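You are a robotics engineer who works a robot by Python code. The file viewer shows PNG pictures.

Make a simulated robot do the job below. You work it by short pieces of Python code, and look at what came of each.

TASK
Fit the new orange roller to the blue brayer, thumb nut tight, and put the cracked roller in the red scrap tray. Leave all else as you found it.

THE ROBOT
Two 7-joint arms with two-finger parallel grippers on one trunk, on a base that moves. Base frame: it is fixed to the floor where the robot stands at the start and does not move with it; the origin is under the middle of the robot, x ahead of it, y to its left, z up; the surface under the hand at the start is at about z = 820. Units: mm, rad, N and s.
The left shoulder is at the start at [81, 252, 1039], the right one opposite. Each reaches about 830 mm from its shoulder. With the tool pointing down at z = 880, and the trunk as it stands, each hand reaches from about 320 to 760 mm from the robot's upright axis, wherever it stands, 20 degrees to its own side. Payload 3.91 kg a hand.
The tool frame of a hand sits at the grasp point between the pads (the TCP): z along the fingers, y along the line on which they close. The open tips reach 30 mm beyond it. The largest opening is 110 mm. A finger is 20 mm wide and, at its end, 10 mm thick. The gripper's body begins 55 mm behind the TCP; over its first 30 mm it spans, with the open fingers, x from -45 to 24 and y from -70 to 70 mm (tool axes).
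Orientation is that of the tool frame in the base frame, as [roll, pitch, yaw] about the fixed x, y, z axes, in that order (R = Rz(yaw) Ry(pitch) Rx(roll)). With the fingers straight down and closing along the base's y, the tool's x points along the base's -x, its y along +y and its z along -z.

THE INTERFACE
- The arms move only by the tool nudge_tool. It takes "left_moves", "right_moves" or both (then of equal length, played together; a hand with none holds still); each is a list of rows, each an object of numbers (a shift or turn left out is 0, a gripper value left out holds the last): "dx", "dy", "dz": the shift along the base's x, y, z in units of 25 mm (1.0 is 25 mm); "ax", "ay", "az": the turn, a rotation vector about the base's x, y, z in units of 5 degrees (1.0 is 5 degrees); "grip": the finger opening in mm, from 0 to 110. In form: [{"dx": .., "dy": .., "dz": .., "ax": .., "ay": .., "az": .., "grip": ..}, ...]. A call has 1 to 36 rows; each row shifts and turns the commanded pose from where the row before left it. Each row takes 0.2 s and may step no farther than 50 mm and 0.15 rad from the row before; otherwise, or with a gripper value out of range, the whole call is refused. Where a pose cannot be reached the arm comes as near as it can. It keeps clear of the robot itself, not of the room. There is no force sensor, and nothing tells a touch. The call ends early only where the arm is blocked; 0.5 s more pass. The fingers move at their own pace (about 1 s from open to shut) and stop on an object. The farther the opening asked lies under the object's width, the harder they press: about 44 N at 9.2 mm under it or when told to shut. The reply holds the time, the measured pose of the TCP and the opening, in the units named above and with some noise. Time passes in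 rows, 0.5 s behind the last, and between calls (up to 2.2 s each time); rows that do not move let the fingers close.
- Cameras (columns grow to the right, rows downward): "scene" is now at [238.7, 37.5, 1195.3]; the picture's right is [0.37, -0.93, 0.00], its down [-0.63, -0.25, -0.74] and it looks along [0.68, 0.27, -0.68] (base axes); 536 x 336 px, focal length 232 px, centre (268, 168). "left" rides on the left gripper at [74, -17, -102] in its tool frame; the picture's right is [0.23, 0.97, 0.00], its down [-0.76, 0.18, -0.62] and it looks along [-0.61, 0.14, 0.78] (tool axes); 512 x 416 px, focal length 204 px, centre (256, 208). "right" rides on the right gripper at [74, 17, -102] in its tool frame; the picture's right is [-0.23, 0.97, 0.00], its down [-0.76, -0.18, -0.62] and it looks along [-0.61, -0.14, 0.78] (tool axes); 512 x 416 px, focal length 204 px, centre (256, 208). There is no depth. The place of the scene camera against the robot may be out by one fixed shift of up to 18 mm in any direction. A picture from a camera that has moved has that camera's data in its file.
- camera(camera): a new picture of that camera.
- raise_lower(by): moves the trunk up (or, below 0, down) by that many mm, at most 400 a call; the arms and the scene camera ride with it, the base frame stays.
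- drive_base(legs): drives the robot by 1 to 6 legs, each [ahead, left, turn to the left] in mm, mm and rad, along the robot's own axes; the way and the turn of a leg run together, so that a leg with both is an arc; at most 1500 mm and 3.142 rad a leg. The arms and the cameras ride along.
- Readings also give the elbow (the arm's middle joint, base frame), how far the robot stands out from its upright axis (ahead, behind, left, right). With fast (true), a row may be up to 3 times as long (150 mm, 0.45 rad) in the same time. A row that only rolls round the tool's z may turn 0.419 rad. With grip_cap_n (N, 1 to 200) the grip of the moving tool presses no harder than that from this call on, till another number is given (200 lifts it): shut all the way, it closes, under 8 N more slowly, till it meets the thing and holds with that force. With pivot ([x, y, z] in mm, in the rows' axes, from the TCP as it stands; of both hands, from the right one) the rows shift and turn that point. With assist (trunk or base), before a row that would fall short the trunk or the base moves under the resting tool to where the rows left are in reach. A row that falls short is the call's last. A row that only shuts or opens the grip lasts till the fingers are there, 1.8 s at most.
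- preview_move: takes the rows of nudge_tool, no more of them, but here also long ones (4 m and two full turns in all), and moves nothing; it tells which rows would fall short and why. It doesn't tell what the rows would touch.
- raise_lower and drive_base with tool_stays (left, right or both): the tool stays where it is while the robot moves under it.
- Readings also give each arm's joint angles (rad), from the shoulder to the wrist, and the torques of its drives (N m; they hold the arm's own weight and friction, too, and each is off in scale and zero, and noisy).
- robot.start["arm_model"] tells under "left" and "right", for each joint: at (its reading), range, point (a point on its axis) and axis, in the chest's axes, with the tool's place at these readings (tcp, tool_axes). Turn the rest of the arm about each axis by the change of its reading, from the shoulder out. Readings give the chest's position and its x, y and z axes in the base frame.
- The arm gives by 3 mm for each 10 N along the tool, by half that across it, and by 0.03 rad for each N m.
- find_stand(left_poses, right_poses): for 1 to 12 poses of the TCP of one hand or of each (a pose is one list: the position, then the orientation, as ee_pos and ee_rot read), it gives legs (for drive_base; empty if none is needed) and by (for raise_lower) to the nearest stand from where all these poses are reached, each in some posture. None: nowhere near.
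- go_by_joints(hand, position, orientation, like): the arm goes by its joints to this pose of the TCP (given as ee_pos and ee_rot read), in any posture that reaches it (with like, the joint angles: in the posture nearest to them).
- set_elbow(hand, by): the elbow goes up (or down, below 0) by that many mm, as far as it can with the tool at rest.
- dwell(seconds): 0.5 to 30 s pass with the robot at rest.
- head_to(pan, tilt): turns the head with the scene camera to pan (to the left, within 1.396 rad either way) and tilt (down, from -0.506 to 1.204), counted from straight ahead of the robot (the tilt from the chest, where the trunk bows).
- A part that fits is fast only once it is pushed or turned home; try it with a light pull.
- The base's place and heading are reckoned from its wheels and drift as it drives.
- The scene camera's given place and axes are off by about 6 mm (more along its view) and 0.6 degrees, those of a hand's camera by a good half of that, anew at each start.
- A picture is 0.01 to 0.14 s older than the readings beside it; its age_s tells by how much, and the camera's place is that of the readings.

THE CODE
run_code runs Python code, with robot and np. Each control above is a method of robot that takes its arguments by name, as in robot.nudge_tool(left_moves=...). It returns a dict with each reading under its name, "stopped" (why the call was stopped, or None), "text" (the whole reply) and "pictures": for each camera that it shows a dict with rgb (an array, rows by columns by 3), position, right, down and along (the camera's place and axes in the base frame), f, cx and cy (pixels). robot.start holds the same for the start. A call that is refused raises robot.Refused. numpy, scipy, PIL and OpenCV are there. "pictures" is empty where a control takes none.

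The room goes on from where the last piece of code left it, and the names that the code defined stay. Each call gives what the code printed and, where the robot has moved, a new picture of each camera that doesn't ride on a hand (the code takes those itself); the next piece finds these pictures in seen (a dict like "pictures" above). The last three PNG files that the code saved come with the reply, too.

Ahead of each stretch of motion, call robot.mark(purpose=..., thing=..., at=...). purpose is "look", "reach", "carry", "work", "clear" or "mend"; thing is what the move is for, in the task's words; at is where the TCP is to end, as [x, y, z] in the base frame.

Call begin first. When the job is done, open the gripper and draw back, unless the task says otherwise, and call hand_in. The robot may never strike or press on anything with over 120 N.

Request:
begin()

```text
The code runs in /workdir/runs/start0.
time_s: 0.0
left_ee_pos: [347.6, 505.2, 1074.1]
left_ee_rot: [3.139, 0.003, 3.141]
left_grip_width: 110.0
left_joint angles: [0.949, 2.183, -0.15, 1.862, 2.192, -1.641, 0.154]
left_joint torques: [4.14, 12.81, 6.09, -5.38, -0.02, 0.05, 0.07]
left_elbow: [40.3, 525.1, 1225.3]
right_ee_pos: [426.5, 70.4, 1008.3]
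right_ee_rot: [3.141, 0.0, 3.14]
right_grip_width: 110.0
right_joint angles: [2.201, -0.051, -1.129, 1.553, 1.611, -2.011, 1.623]
right_joint torques: [17.77, 0.0, 6.1, -1.6, 0.34, -0.34, -0.07]
right_elbow: [412.7, -206.8, 1066.0]
trunk travel left (down, up): [-300.0, 214.0]
robot x, y, heading: [3.9, -1.3, -0.0]
stands out: [488.0, 316.0, 599.0, 314.0]
chest position: [63.3, 0.2, 1050.0]
chest axes: [[0.8328, 0.0, -0.5536], [0.0, 1.0, 0.0], [0.5536, 0.0, 0.8328]]
head pan, tilt: [0.382, 0.744]
at 0 s; pictures: scene
```

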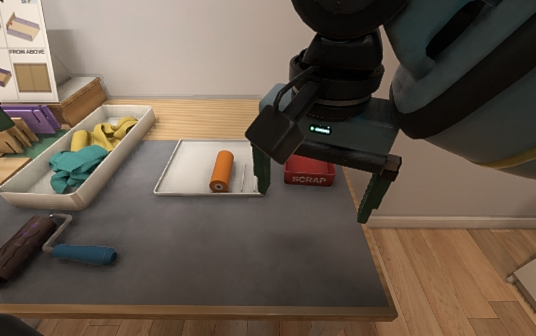

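```python
from PIL import Image
import json
print({k:(v if k not in('pictures','text') else None) for k,v in robot.start.items()})
def save(p,name,s=2):
    im=Image.fromarray(p['rgb']); im=im.resize((im.width*s,im.height*s),Image.LANCZOS); im.save(name)
P={}
for c in ['scene','left','right']:
    r=robot.camera(camera=c); p=r['pictures'][c]; P[c]=p
    print(c,{k:v for k,v in p.items() if k!='rgb'})
    save(p,c+'.png',3 if c=='scene' else 2)
```

```text
{'stopped': None, 'text': None, 'time_s': 0.0, 'left_ee_pos': [347.6, 505.2, 1074.1], 'left_ee_rot': [3.139, 0.003, 3.141], 'left_grip_width': 110.0, 'left_joint angles': [0.949, 2.183, -0.15, 1.862, 2.192, -1.641, 0.154], 'left_joint torques': [4.14, 12.81, 6.09, -5.38, -0.02, 0.05, 0.07], 'left_elbow': [40.3, 525.1, 1225.3], 'right_ee_pos': [426.5, 70.4, 1008.3], 'right_ee_rot': [3.141, 0.0, 3.14], 'right_grip_width': 110.0, 'right_joint angles': [2.201, -0.051, -1.129, 1.553, 1.611, -2.011, 1.623], 'right_joint torques': [17.77, 0.0, 6.1, -1.6, 0.34, -0.34, -0.07], 'right_elbow': [412.7, -206.8, 1066.0], 'trunk travel left (down, up)': [-300.0, 214.0], 'robot x, y, heading': [3.9, -1.3, -0.0], 'stands out': [488.0, 316.0, 599.0, 314.0], 'chest position': [63.3, 0.2, 1050.0], 'chest axes': [[0.8328, 0.0, -0.5536], [0.0, 1.0, 0.0], [0.5536, 0.0, 0.8328]], 'head pan, tilt': [0.382, 0.744], 'pictures': None, 'arm_model': {'left': {'at': [0.94894, 2.18288, -0.1508, 1.86279, 2.19266, -1.64078, 0.15446], 'range': [[-1.15192, 2.96706], [-0.40143, 2.56563], [-2.56563, 2.56563], [0.03491, 2.51327], [-2.86234, 2.86234], [-2.00713, 2.00713], [-3.00197, 3.00197]], 'point': [[20.0, 182.0, 0.0], [20.0, 252.0, 0.0], [-26.6, 333.7, 33.4], [-115.2, 527.0, 133.4], [-45.9, 536.2, 208.7], [117.4, 504.2, 335.1], [147.9, 504.3, 289.3]], 'axis':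 [[0.0, -1.0, 0.0], [0.5826, 0.0, 0.8128], [0.467, -0.8184, -0.3348], [0.5702, 0.5681, -0.5934], [-0.7817, 0.1529, -0.6047], [-0.1267, -0.9882, -0.0861], [-0.5546, -0.0014, 0.8321]], 'slides': [False, False, False, False, False, False, False], 'tcp': [222.8, 504.5, 176.9], 'tool_axes': [[-0.8321, -0.0006, -0.5546], [-0.0013, 1.0, 0.0008], [0.5546, 0.0014, -0.8321]]}, 'right': {'at': [2.20156, -0.05131, -1.12958, 1.55264, 1.61094, -2.0101, 1.62281], 'range': [[-1.15192, 2.96706], [-0.40143, 2.56563], [-2.56563, 2.56563], [0.03491, 2.51327], [-2.86234, 2.86234], [-2.00713, 2.00713], [-3.00197, 3.00197]], 'point': [[20.0, -182.0, 0.0], [20.0, -252.0, 0.0], [100.5, -246.9, 58.8], [279.7, -207.9, 205.5], [277.1, -118.0, 255.3], [219.7, 70.9, 323.8], [250.2, 70.9, 278.0]], 'axis': [[0.0, -1.0, 0.0], [0.5898, 0.0, -0.8076], [0.8065, 0.0512, 0.589], [-0.5157, -0.4264, 0.7432], [-0.2746, 0.9039, 0.3281], [0.8317, 0.052, 0.5528], [0.5536, 0.0, -0.8328]], 'slides': [False, False, False, False, False, False, False], 'tcp': [324.9, 70.9, 165.6], 'tool_axes': [[-0.8328, 0.0, -0.5536], [0.0, 1.0, 0.0], [0.5536, 0.0, -0.8328]]}}}
scene {'position': array([ 238.7,   37.5, 1195.3]), 'right': array([ 0.3724, -0.9281,  0.    ]), 'down': array([-0.6278, -0.252 , -0.7365]), 'along': array([ 0.6835,  0.2743, -0.6765]), 'f': 231.8, 'cx': 268.0, 'cy': 168.0, 'age_s': 0.026}
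left {'position': array([ 274.6,  486.9, 1175.6]), 'right': array([-0.2275,  0.9738,  0.0023]), 'down': array([0.7609, 0.1763, 0.6245]), 'along': array([ 0.6076,  0.1438, -0.781 ]), 'f': 204.5, 'cx': 256.0, 'cy': 208.0, 'age_s': 0.021}
right {'position': array([ 353.2,   86.7, 1110.5]), 'right': array([ 0.2277,  0.9738, -0.001 ]), 'down': array([ 0.7611, -0.1773,  0.6239]), 'along': array([ 0.6073, -0.1429, -0.7815]), 'f': 204.5, 'cx': 256.0, 'cy': 208.0, 'age_s': 0.024}
at 0 s; pictures: scene.png, left.png, right.png
```

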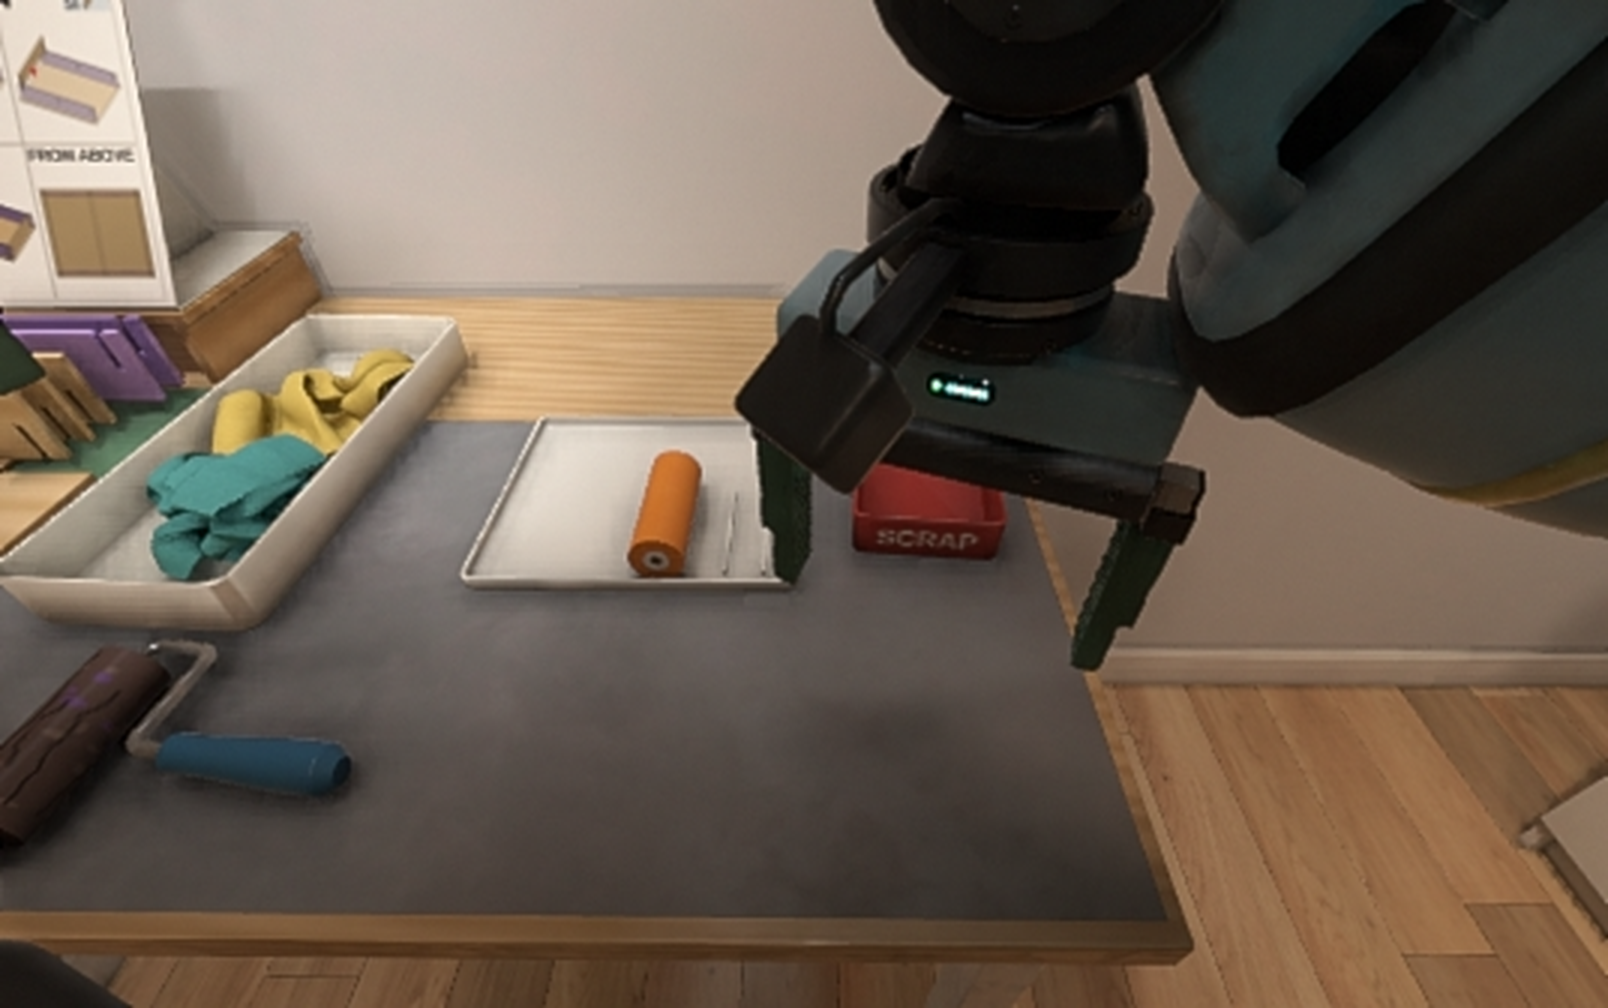

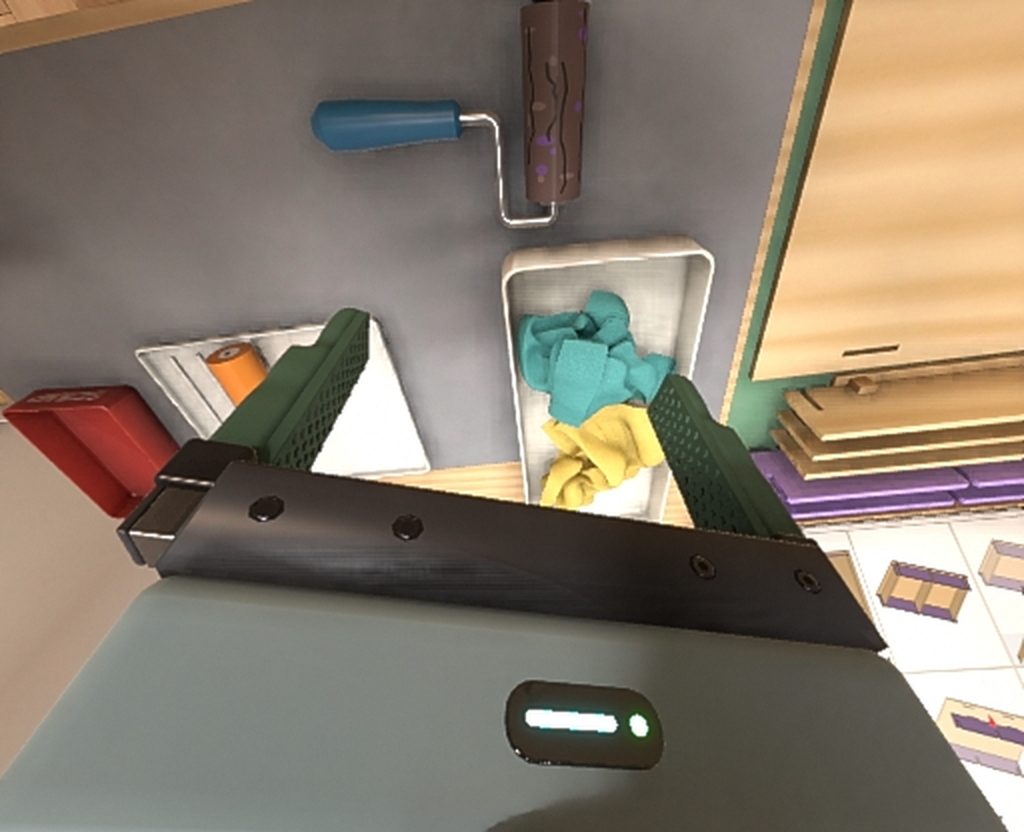

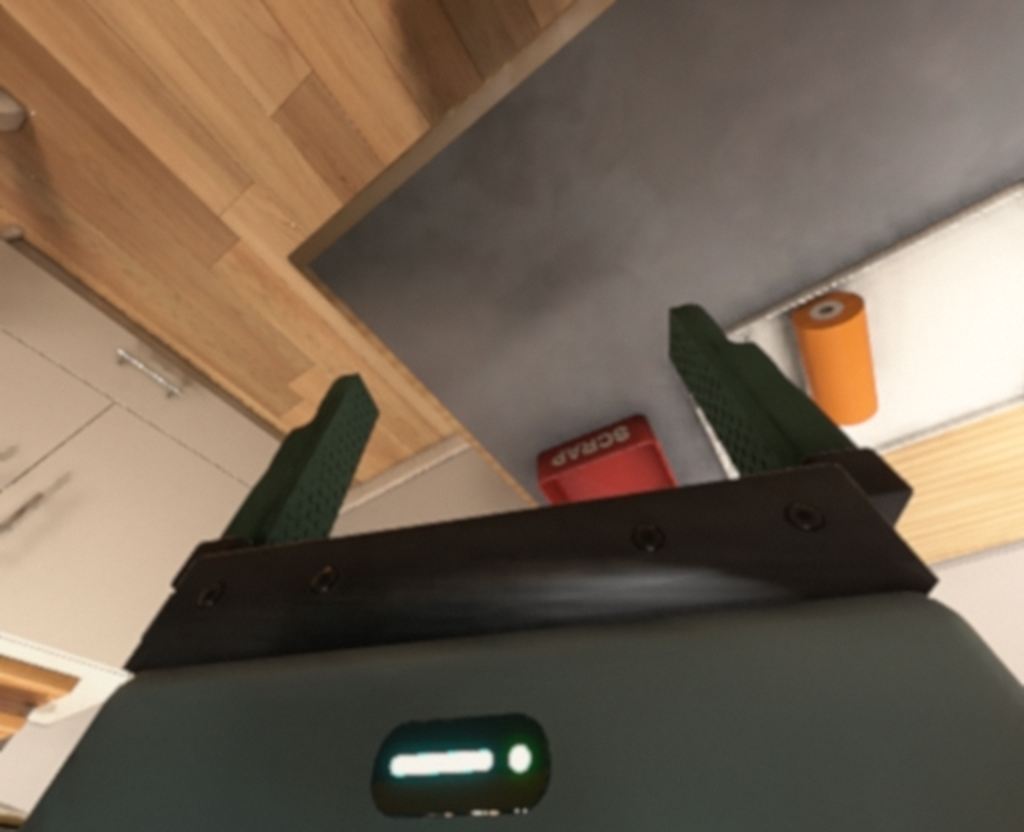

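```python
def ray(p,u,v):
    d=p['along']+p['right']*(u-p['cx'])/p['f']+p['down']*(v-p['cy'])/p['f']
    return d/np.linalg.norm(d)
def onz(p,u,v,z):
    d=ray(p,u,v); t=(z-p['position'][2])/d[2]; return p['position']+t*d
def proj(p,X):
    d=np.array(X,float)-p['position']; zc=d@p['along']
    return np.array([p['cx']+p['f']*(d@p['right'])/zc,p['cy']+p['f']*(d@p['down'])/zc])
def tri(obs):
    A=np.zeros((3,3));b=np.zeros(3)
    for p,u,v in obs:
        d=ray(p,u,v);M=np.eye(3)-np.outer(d,d);A+=M;b+=M@p['position']
    X=np.linalg.solve(A,b)
    return X,[np.round(proj(p,X)-[u,v],1) for p,u,v in obs]
def crop(p,name,box,s=6):
    im=Image.fromarray(p['rgb']).crop(box); im=im.resize((im.width*s,im.height*s),Image.BICUBIC); im.save(name)
S0=P['scene'];L0=P['left'];R0=P['right']
print('handle end',tri([(S0,345/3,768/3),(L0,313/2,123/2)]))
print('handle front',tri([(S0,160/3,750/3),(L0,460/2,119/2)]))
print('orange front',tri([(S0,655/3,560/3),(L0,230/2,353/2),(R0,826/2,310/2)]))
print('table corner',tri([(S0,1192/3,945/3),(R0,290/2,258/2)]))
print('mat corner',tri([(S0,1167/3,920/3),(R0,308/2,264/2)]))
for u,v in [(0,912),(1167,920),(1030,505)]: print(onz(S0,u/3,v/3,820))
robot.mark(purpose='look',thing='blue brayer',at=[347.6,505.2,1074.1])
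r=robot.head_to(pan=1.0,tilt=0.85)
print(r['text'])
S1=robot.camera(camera='scene')['pictures']['scene'];save(S1,'scene.png',3)
```

```text
handle end (array([321.86126869, 353.17964648, 814.17242591]), [array([ 1.6, -2. ]), array([ 0.1, -3. ])])
handle front (array([292.09666062, 456.14147791, 819.98517528]), [array([ 3.8, -3.4]), array([ 1. , -5.8])])
orange front (array([522.44919116, 271.08987781, 831.28550284]), [array([-1.4, -4.4]), array([ 0.3, -2.4]), array([-5.4, -1.2])])
table corner (array([ 414.30359467, -105.96641868,  785.81646465]), [array([-0.7,  0.4]), array([-0.4,  0.7])])
mat corner (array([421.01706113, -93.30273263, 788.07858386]), [array([-0.5,  0.3]), array([-0.3,  0.6])])
[199.63502987 443.56401266 820.        ]
[407.4653572  -83.75598026 820.        ]
[683.82764408  22.16350093 820.        ]
time_s: 1.4
left_ee_pos: [347.6, 505.2, 1074.1]
left_ee_rot: [3.139, 0.003, 3.141]
left_grip_width: 110.0
left_joint angles: [0.949, 2.183, -0.15, 1.862, 2.192, -1.641, 0.154]
left_joint torques: [4.24, 12.89, 6.33, -5.47, -0.09, 0.08, 0.09]
left_elbow: [40.3, 525.1, 1225.3]
right_ee_pos: [426.5, 70.4, 1008.3]
right_ee_rot: [3.141, 0.0, 3.14]
right_grip_width: 110.0
right_joint angles: [2.201, -0.051, -1.129, 1.553, 1.611, -2.011, 1.623]
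right_joint torques: [17.67, 0.0, 6.21, -1.61, 0.34, -0.34, -0.08]
right_elbow: [412.7, -206.8, 1066.0]
trunk travel left (down, up): [-300.0, 214.0]
robot x, y, heading: [3.9, -1.3, -0.0]
stands out: [488.0, 316.0, 599.0, 314.0]
chest position: [63.3, 0.2, 1050.0]
chest axes: [[0.8328, 0.0, -0.5536], [0.0, 1.0, 0.0], [0.5536, 0.0, 0.8328]]
head pan, tilt: [1.002, 0.85]
at 1 s; pictures: scene, scene.png
```

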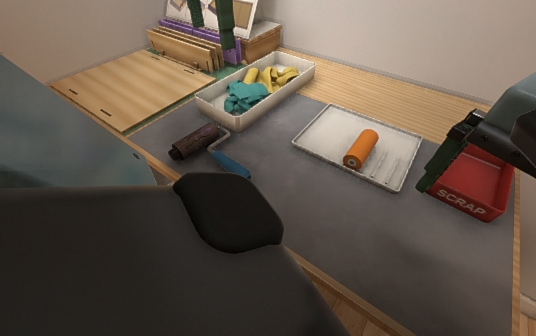

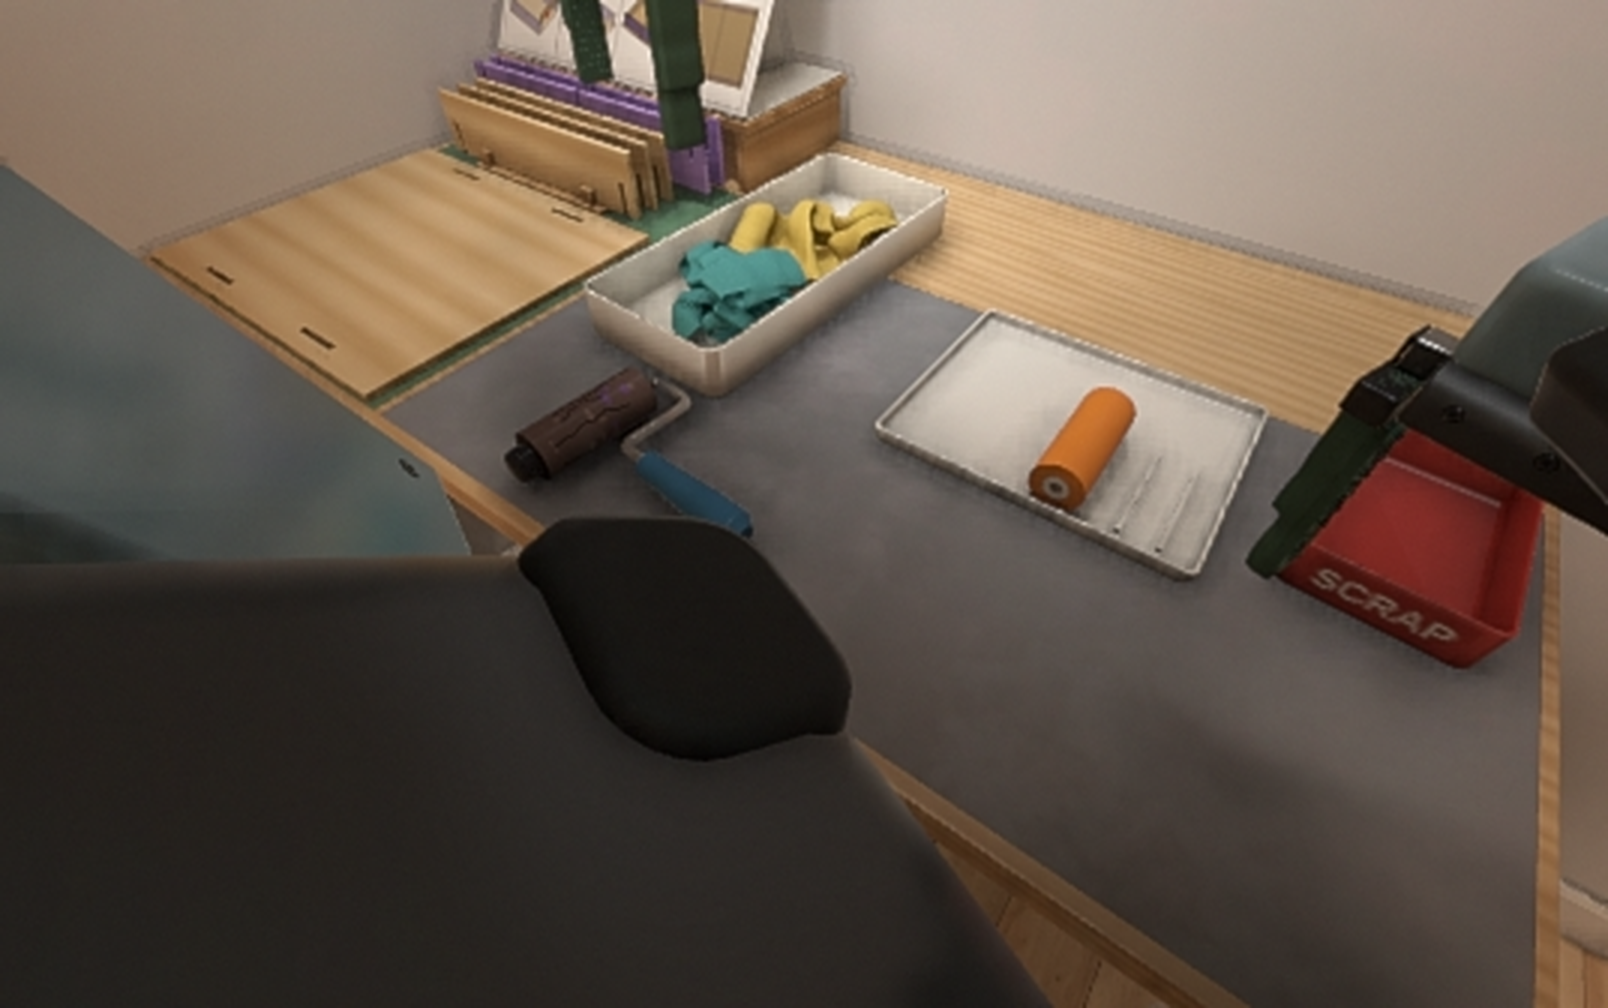

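```python
crop(S1,'a.png',(155,110,265,190),12)
crop(L0,'b.png',(145,0,315,125),8)
crop(S1,'c.png',(285,95,435,200),9)
print({k:v for k,v in S1.items() if k!='rgb'})
```

```text
{'position': array([ 195.9,   79.1, 1184.8]), 'right': array([ 0.8422, -0.5391,  0.    ]), 'down': array([-0.405 , -0.6327, -0.66  ]), 'along': array([ 0.3558,  0.5558, -0.7513]), 'f': 231.8, 'cx': 268.0, 'cy': 168.0, 'age_s': 0.033}
at 1 s; pictures: a.png, b.png, c.png
```

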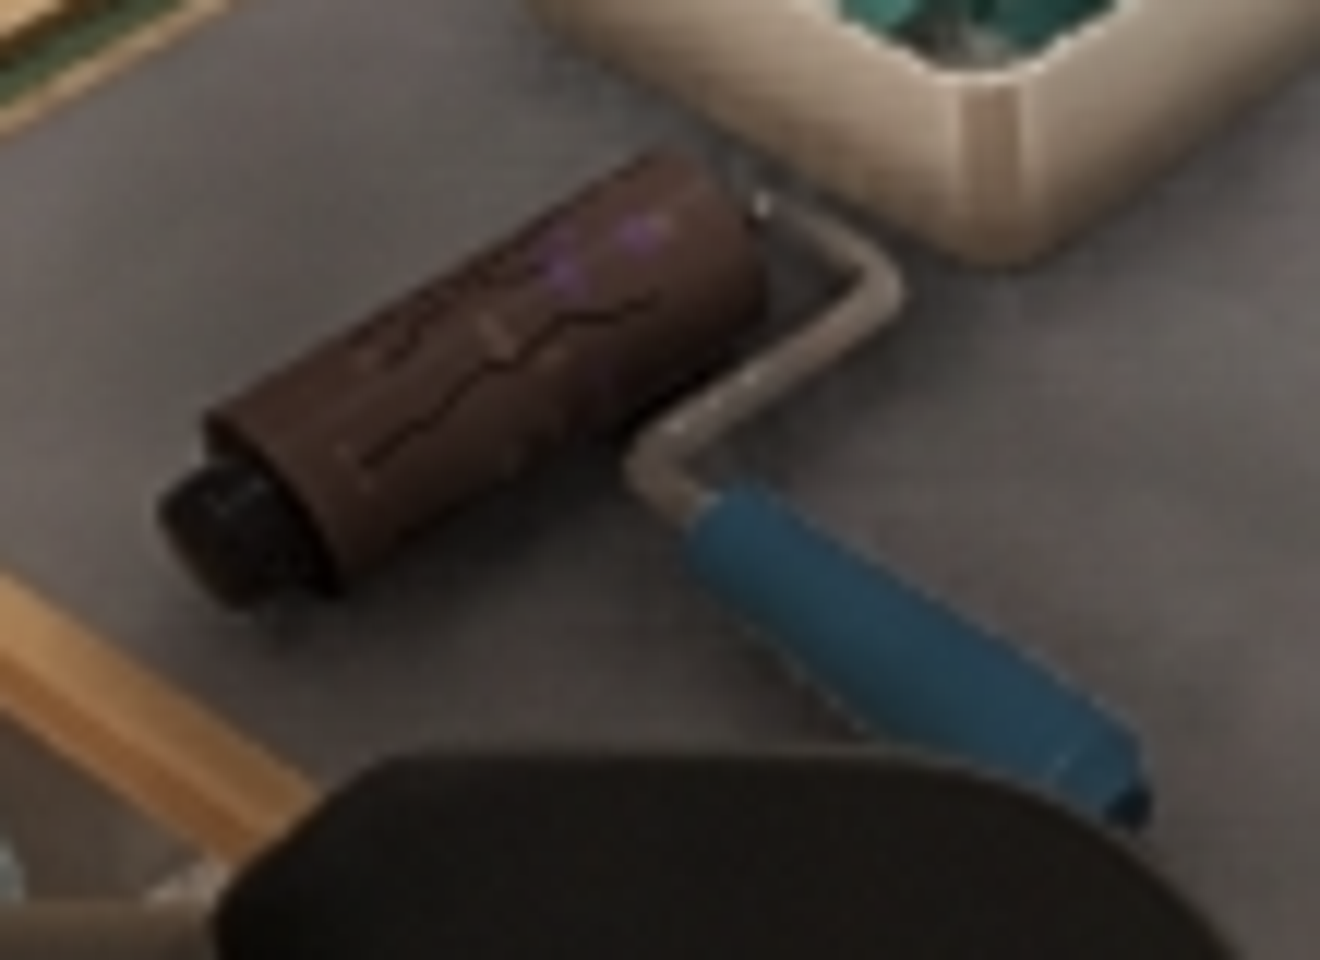

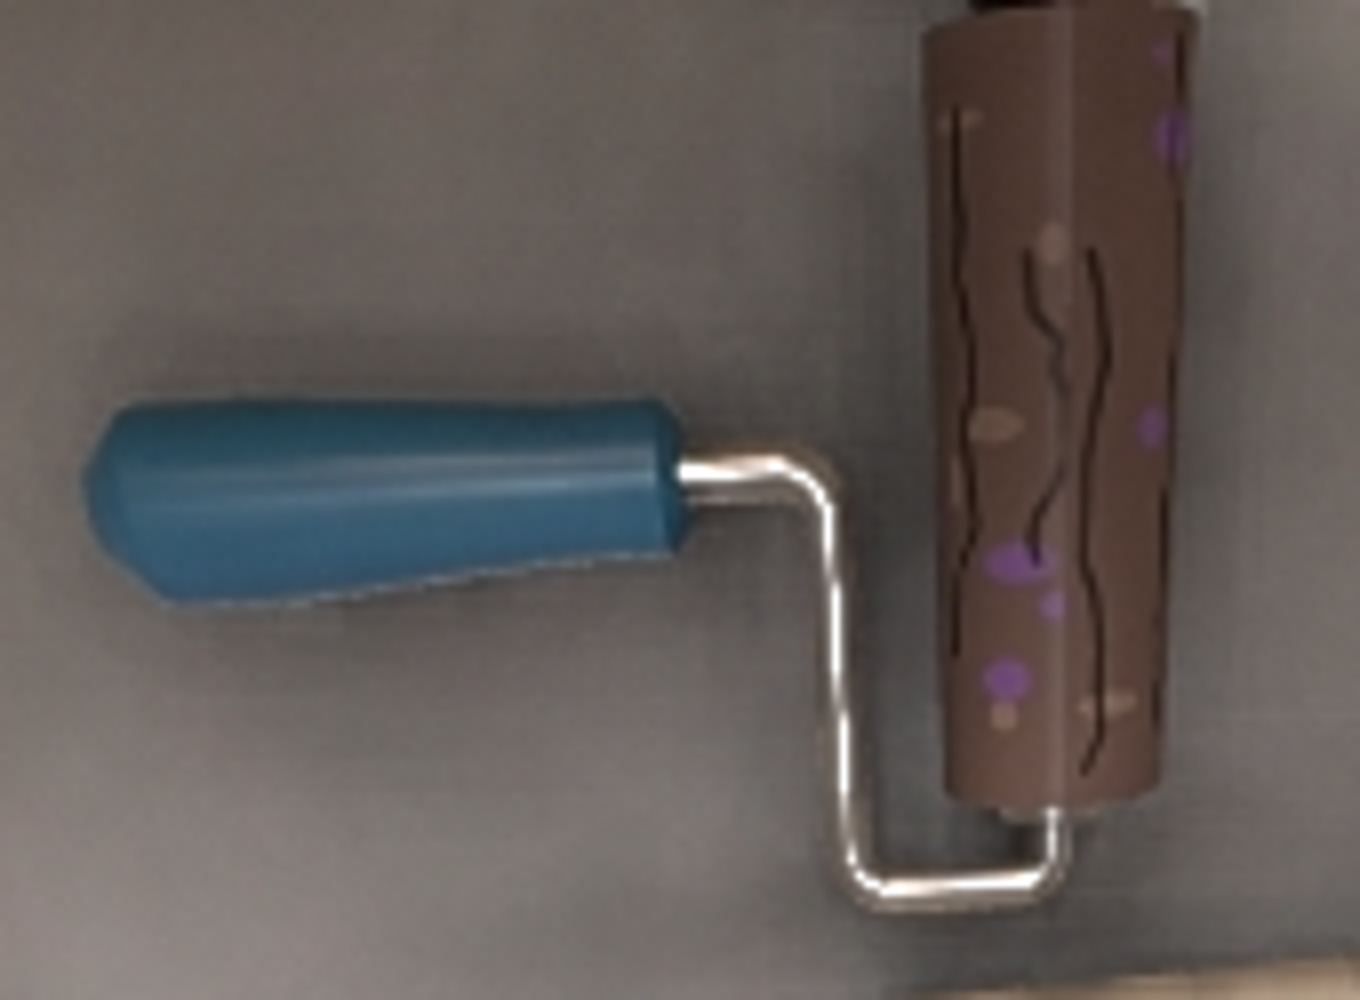

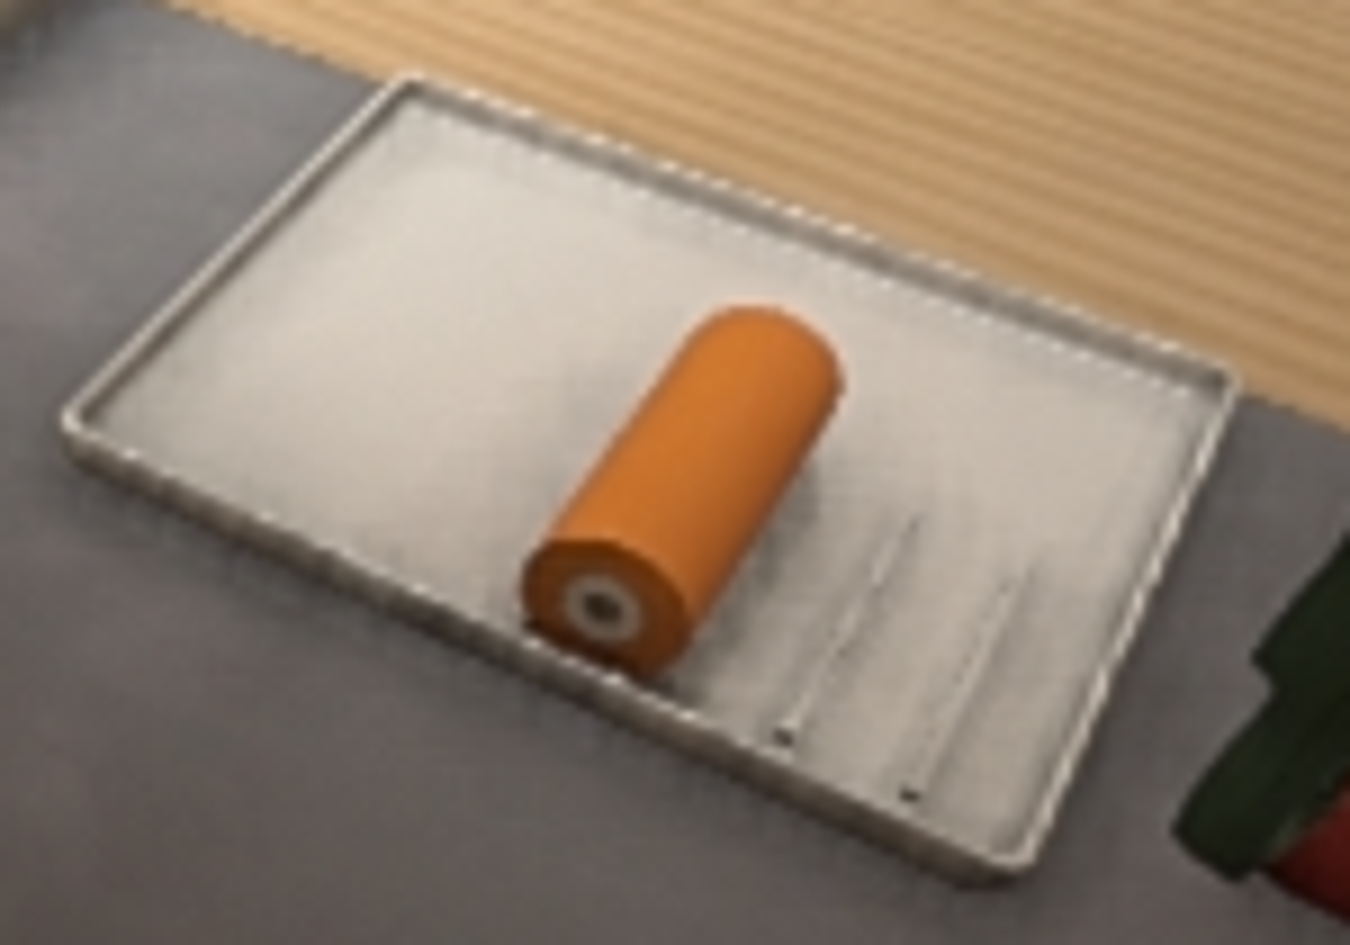

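```python
from scipy.optimize import least_squares
from scipy.spatial.transform import Rotation as Rot
crop(S0,'a.png',(0,130,280,290),5)
crop(L0,'b.png',(0,120,270,270),5)
crop(R0,'c.png',(250,70,512,270),5)
```

```text
at 1 s; pictures: a.png, b.png, c.png
```

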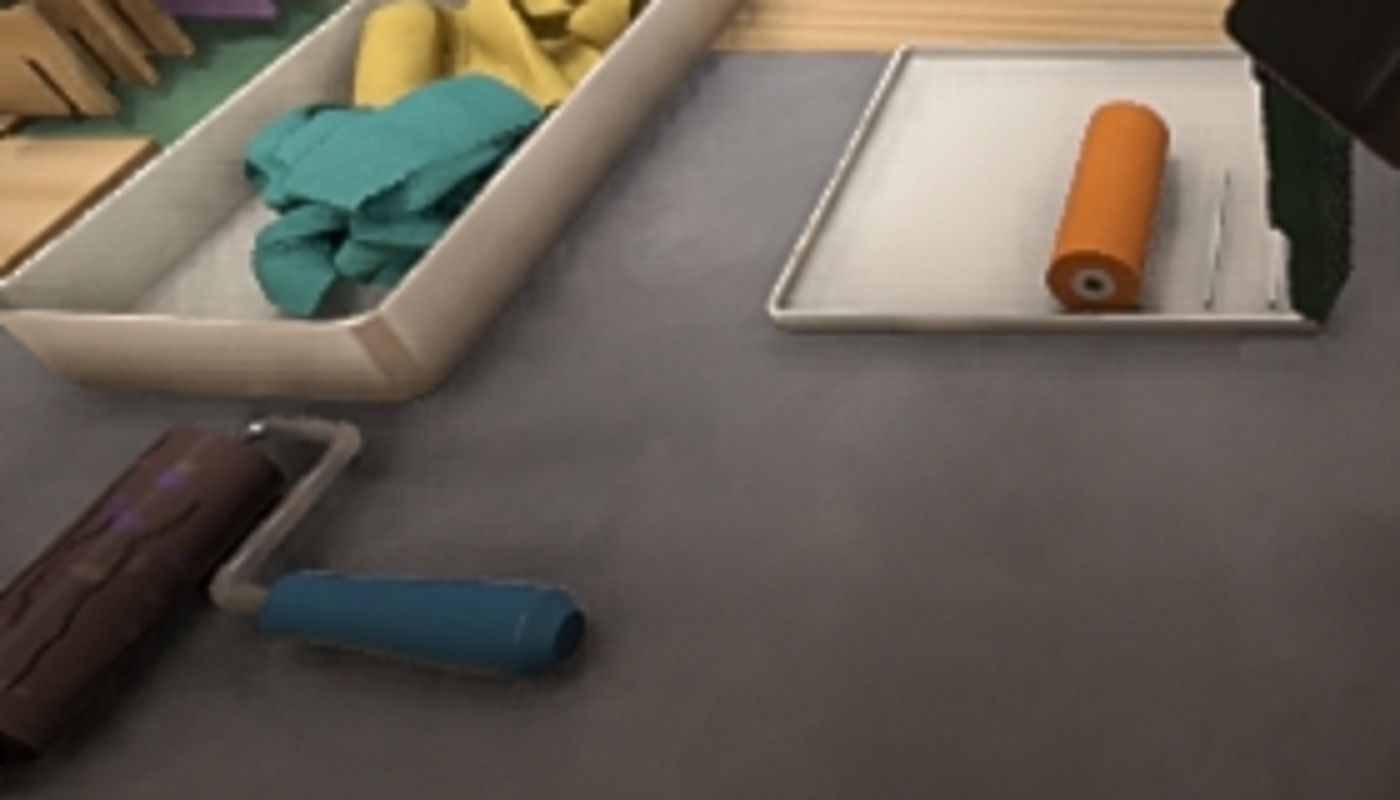

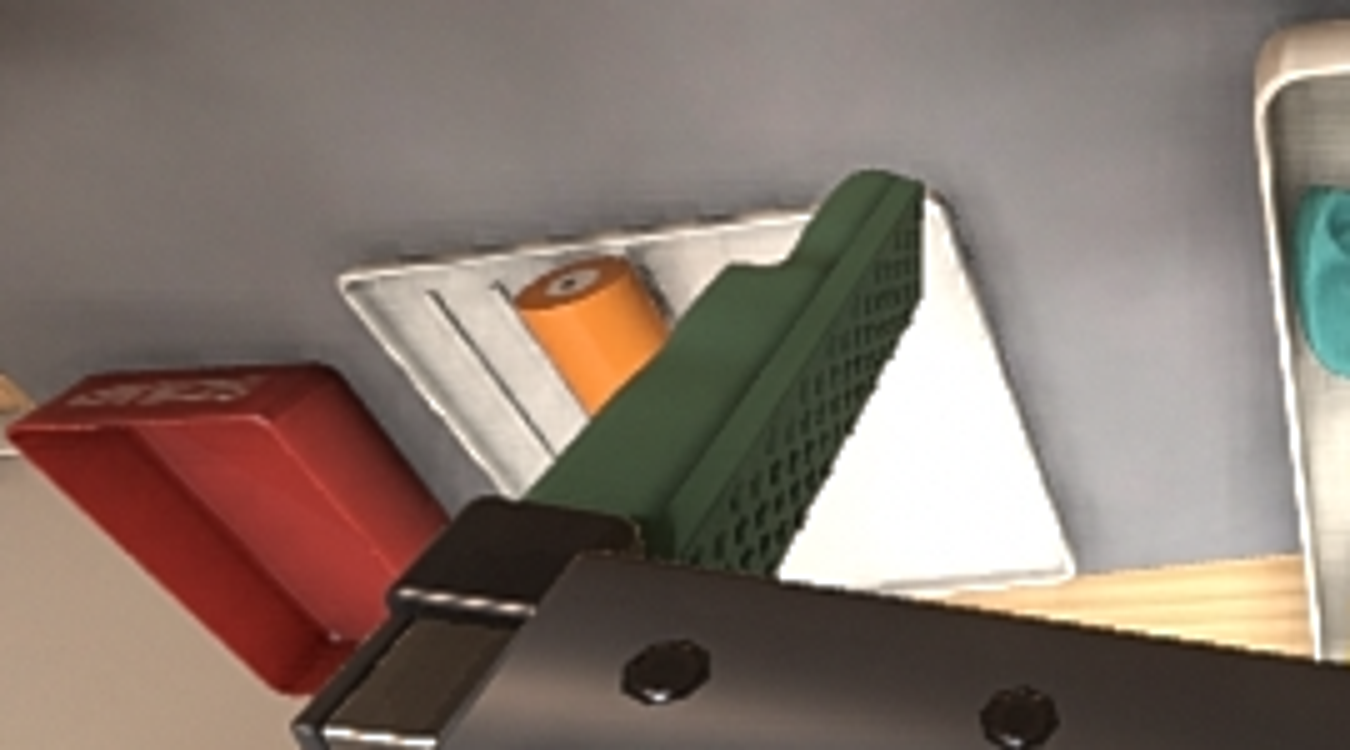

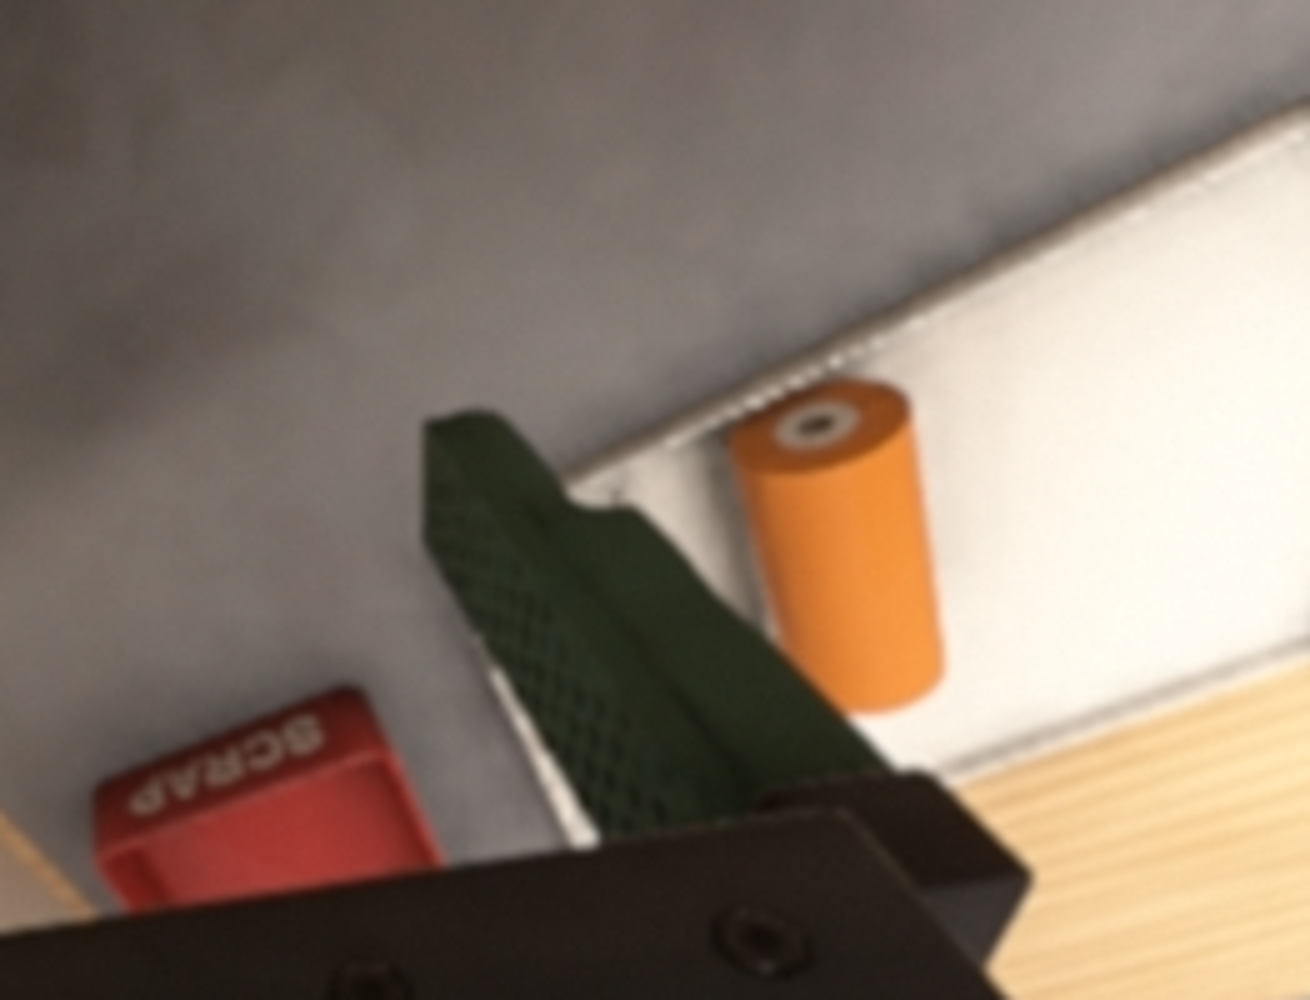

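```python
def corr(p,cam,par):
    # par: dict cam-> (shift cam frame 3, rotvec cam frame 3, base shift 3)
    t=par[cam]; R=np.c_[p['right'],p['down'],p['along']]
    R2=R@Rot.from_rotvec(t[3:6]).as_matrix()
    q=dict(p); q['position']=p['position']+R@t[:3]+(t[6:9] if len(t)>6 else 0)
    q['right'],q['down'],q['along']=R2.T
    return q
VW={'S0':(S0,'scene'),'S1':(S1,'scene'),'L0':(L0,'left'),'R0':(R0,'right')}
OBS={
'hole':[('S0',1093/5,130+284/5),('S1',285+603/9,95+606/9),('L0',569/5,120+285/5),('R0',250+817/5,70+425/5)],
'dot1':[('L0',145+1007/8,680/8),('S1',155+637/12,110+233/12),('S0',172/5,130+478/5)],
'dot2':[('L0',145+1018/8,563/8),('S1',155+563/12,110+275/12),('S0',125/5,130+522/5)],
'trFL':[('S0',772/5,130+310/5),('S1',285+66/9,95+420/9),('L0',935/5,120+197/5)],
'trFR':[('S1',285+1025/9,95+862/9),('L0',342/5,120+281/5)],
'trBL':[('S0',903/5,130+46/5),('S1',285+405/9,95+74/9),('L0',1072/5,120+577/5)],
'rib1':[('S0',1208/5,130+304/5),('S1',285+783/9,95+736/9),('L0',497/5,120+284/5)],
'rib2':[('S0',1273/5,130+304/5),('S1',285+909/9,95+795/9),('L0',432/5,120+291/5),('R0',250+617/5,70+492/5)],
'tcorner':[('S0',1192/3,945/3),('R0',290/2,258/2)],
'mcorner':[('S0',1167/3,920/3),('R0',308/2,264/2)],
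'hend':[('S0',571/5,130+634/5),('S1',155+1130/12,110+805/12),('L0',145+88/8,490/8)],
'bend1':[('S0',345/5,130+437/5),('S1',155+885/12,110+285/12),('L0',145+862/8,882/8)],
'bend2':[('S0',226/5,130+592/5),('S1',155+648/12,110+468/12),('L0',145+808/8,482/8)],
'scrapFRtop':[('S0',1003/3,522/3),('S1',1513/3,635/3),('L0',10/5,120+432/5),('R0',250+100/5,70+860/5)],
}
def bundle(OBS,VW,extra=None,verbose=True):
    names=list(OBS)
    X0=np.array([tri([(VW[v][0],a,b) for v,a,b in OBS[n]])[0] for n in names])
    def unpack(x): return {'scene':x[:9],'left':x[9:15],'right':x[15:21]},x[21:].reshape(-1,3)
    sig=np.r_[4,4,7,[.008]*3,[9]*3,2,2,3.5,[.005]*3,2,2,3.5,[.005]*3]
    def f(x):
        par,X=unpack(x); C={k:corr(p,c,par) for k,(p,c) in VW.items()}
        res=[x[:21]/sig]
        for n,Xi in zip(names,X):
            for v,a,b in OBS[n]: res.append((proj(C[v],Xi)-[a,b])/0.6)
        if extra: res.append(extra(par,dict(zip(names,X)),C))
        return np.concatenate(res)
    s=least_squares(f,np.r_[np.zeros(21),X0.ravel()],loss='soft_l1',f_scale=2,x_scale=np.r_[sig,np.ones(X0.size)*3])
    par,X=unpack(s.x); C={k:corr(p,c,par) for k,(p,c) in VW.items()}
    if verbose:
        for k in par: print(k,np.round(par[k],4))
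        for n,Xi in zip(names,X): print(n,np.round(Xi,1),[(v,np.round(proj(C[v],Xi)-[a,b],1).tolist()) for v,a,b in OBS[n]])
    return par,dict(zip(names,X)),C
np.set_printoptions(suppress=True,linewidth=160)
par,X,C=bundle(OBS,VW)
```

```text
scene [-2.6029 -3.1117  4.103   0.0074  0.004   0.0067 -0.7581  8.6163  7.069 ]
left [-0.2926 -0.3663 -3.4889  0.0029  0.     -0.0017]
right [ 0.3079  0.084   4.3635 -0.0001  0.001   0.0014]
hole [520.7 271.6 841. ] [('S0', [1.1, -0.4]), ('S1', [1.1, 0.3]), ('L0', [0.3, -0.3]), ('R0', [0.6, -0.6])]
dot1 [308.6 515.8 856.6] [('L0', [0.0, 0.1]), ('S1', [0.3, -0.0]), ('S0', [-0.2, 0.1])]
dot2 [291.9 513.1 856. ] [('L0', [0.1, -0.2]), ('S1', [0.1, -0.1]), ('S0', [0.1, -0.1])]
trFL [462.1 400.6 829.6] [('S0', [-0.4, 0.6]), ('S1', [-0.1, 0.3]), ('L0', [-0.2, 1.0])]
trFR [549.3 177.5 828.8] [('S1', [-0.2, 0.2]), ('L0', [-0.1, 0.3])]
trBL [646.4 470.8 830.4] [('S0', [-0.0, -0.0]), ('S1', [0.1, -0.1]), ('L0', [0.0, -0.2])]
rib1 [540.9 231.5 822.4] [('S0', [-0.1, 0.0]), ('S1', [0.2, -0.0]), ('L0', [0.0, -0.1])]
rib2 [546.5 207.9 825.5] [('S0', [-2.4, 0.2]), ('S1', [-2.0, -1.1]), ('L0', [-0.2, -0.7]), ('R0', [-13.6, 5.9])]
tcorner [410.4 -85.8 814.4] [('S0', [0.0, -0.0]), ('R0', [0.0, -0.0])]
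mcorner [416.  -73.2 818.5] [('S0', [0.1, -0.1]), ('R0', [0.1, -0.1])]
hend [321.1 357.3 835.6] [('S0', [-0.6, 0.0]), ('S1', [-0.6, 1.2]), ('L0', [-0.3, 1.1])]
bend1 [349.  499.5 837.5] [('S0', [0.3, -0.2]), ('S1', [-0.0, -0.2]), ('L0', [0.1, -0.3])]
bend2 [290.  477.  836.9] [('S0', [0.3, -0.2]), ('S1', [0.3, -0.3]), ('L0', [0.2, -0.5])]
scrapFRtop [634.3  48.8 854.7] [('S0', [0.8, -0.3]), ('S1', [0.0, 0.1]), ('L0', [-0.1, -0.0]), ('R0', [0.7, -0.5])]
at 1 s; pictures: none, as the robot has not moved
```

```python
OBS['rib2']=OBS['rib2'][:3]
par,X,C=bundle(OBS,VW)
l=C['L0'];s1=C['S1'];s0=C['S0']
def L(u,v,z): return onz(l,145+u/8,v/8,z)
for n,(u,v,z) in dict(rollA1=(923,35,838),rollA2=(1200,15,838),rollB1=(945,795,838),rollB2=(1160,785,838),hfront1=(660,400,837),hfront2=(668,555,837),hfat1=(200,402,836),hfat2=(200,603,836),hend=(85,490,836),axle=(1055,815,838),axlebend=(1055,880,838),w1=(700,455,837),w2=(700,503,837)).items(): print(n,L(u,v,z).round(1))
def S(u,v,z): return onz(s1,155+u/12,110+v/12,z)
print('nut end',S(210,545,838),'nut left',S(160,500,838),S(245,605,838),'roller end',S(210,420,850),S(335,590,826),S(272,505,838))
print('table edge',[onz(s0,u/3,v/3,817).round() for u,v in [(0,940),(600,941),(1190,945)]],[onz(s1,u/3,v/3,817).round() for u,v in [(370,412),(530,540)]])
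print('scrap',[onz(l,u/5,120+v/5,855).round() for u,v in [(10,432),(270,422),(290,690)]])
print('orange far end',onz(s1,285+765/9,95+370/9,841),onz(s0,1125/5,130+133/5,841))
print('rag bin',[onz(s1,u/3,v/3,870).round() for u,v in [(586,288),(712,348),(946,190),(830,155)]],tri([(s1,712/3,348/3),(l,1265/5,120+90/5)]))
```

```text
scene [-2.4332 -2.9097  4.302   0.0088  0.0053  0.0084 -0.8802  7.3631  6.0993]
left [-0.252  -0.1723 -1.7829  0.0017  0.0015 -0.0014]
right [ 0.1247 -0.0389  2.4657  0.0009  0.0001 -0.0006]
hole [521.2 272.4 839.5] [('S0', [0.1, -0.4]), ('S1', [0.1, -0.2]), ('L0', [0.1, -0.8]), ('R0', [-0.0, 0.1])]
dot1 [310.2 516.7 854.2] [('L0', [-0.0, 0.1]), ('S1', [0.3, 0.0]), ('S0', [-0.2, 0.2])]
dot2 [293.5 514.  853.6] [('L0', [0.1, -0.2]), ('S1', [0.1, -0.1]), ('S0', [0.1, -0.1])]
trFL [464.7 401.2 826.6] [('S0', [-0.4, 0.6]), ('S1', [-0.1, 0.3]), ('L0', [-0.2, 1.0])]
trFR [552.8 176.5 825. ] [('S1', [-0.2, 0.2]), ('L0', [-0.1, 0.2])]
trBL [650.7 471.8 827.1] [('S0', [-0.0, -0.0]), ('S1', [0.1, -0.0]), ('L0', [0.0, -0.1])]
rib1 [544.1 231.  818.8] [('S0', [-0.0, -0.0]), ('S1', [0.2, -0.1]), ('L0', [0.1, -0.2])]
rib2 [554.6 204.2 818.1] [('S0', [-0.0, 0.2]), ('S1', [0.1, -0.1]), ('L0', [0.0, 0.0])]
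tcorner [408.8 -85.9 816.6] [('S0', [-0.1, 0.1]), ('R0', [-0.1, 0.1])]
mcorner [414.5 -73.5 820.4] [('S0', [0.0, -0.0]), ('R0', [0.0, -0.0])]
hend [322.6 357.6 832.7] [('S0', [-0.5, -0.0]), ('S1', [-0.6, 1.2]), ('L0', [-0.3, 0.9])]
bend1 [350.9 500.5 834.8] [('S0', [0.2, -0.1]), ('S1', [-0.1, -0.2]), ('L0', [0.1, -0.3])]
bend2 [291.5 477.9 834.3] [('S0', [0.3, -0.2]), ('S1', [0.3, -0.3]), ('L0', [0.2, -0.5])]
scrapFRtop [638.4  46.9 850.8] [('S0', [0.8, -0.4]), ('S1', [-0.2, -0.2]), ('L0', [-0.0, -0.1]), ('R0', [0.1, -0.3])]
rollA1 [235.4 483.6 838. ]
rollA2 [224.  522.7 838. ]
rollB1 [332.3 512.1 838. ]
rollB2 [321.6 550.5 838. ]
hfront1 [286.8 451.9 837. ]
hfront2 [307.4 456.3 837. ]
hfat1 [304.4 378.1 836. ]
hfat2 [333.3 377.3 836. ]
hend [321.1 358.8 836. ]
axle [330.9 533.  838. ]
axlebend [341.7 536.3 838. ]
w1 [292.4 459.5 837. ]
w2 [298.9 460.5 837. ]
nut end [216.13858562 497.70330555 838.        ] nut left [212.20909396 514.02498082 838.        ] [216.56311727 479.73944499 838.        ] roller end [225.50546195 515.16384303 850.        ] [232.17928016 487.69795213 826.        ] [228.75581202 501.61775024 838.        ]
table edge [array([201., 455., 817.]), array([306., 182., 817.]), array([408., -85., 817.])] [array([136., 650., 817.]), array([202., 447., 817.])]
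scrap [array([634.,  52., 855.]), array([605., 155., 855.]), array([790., 103., 855.])]
orange far end [615.55905881 306.81822803 841.        ] [613.35803171 308.21814626 841.        ]
rag bin [array([331., 641., 870.]), array([381., 505., 870.]), array([712., 615., 870.]), array([662., 753., 870.])] (array([381.73382407, 508.01608968, 867.963396  ]), [array([-0.,  0.]), array([-0.,  0.])])
at 1 s; pictures: none, as the robot has not moved
```

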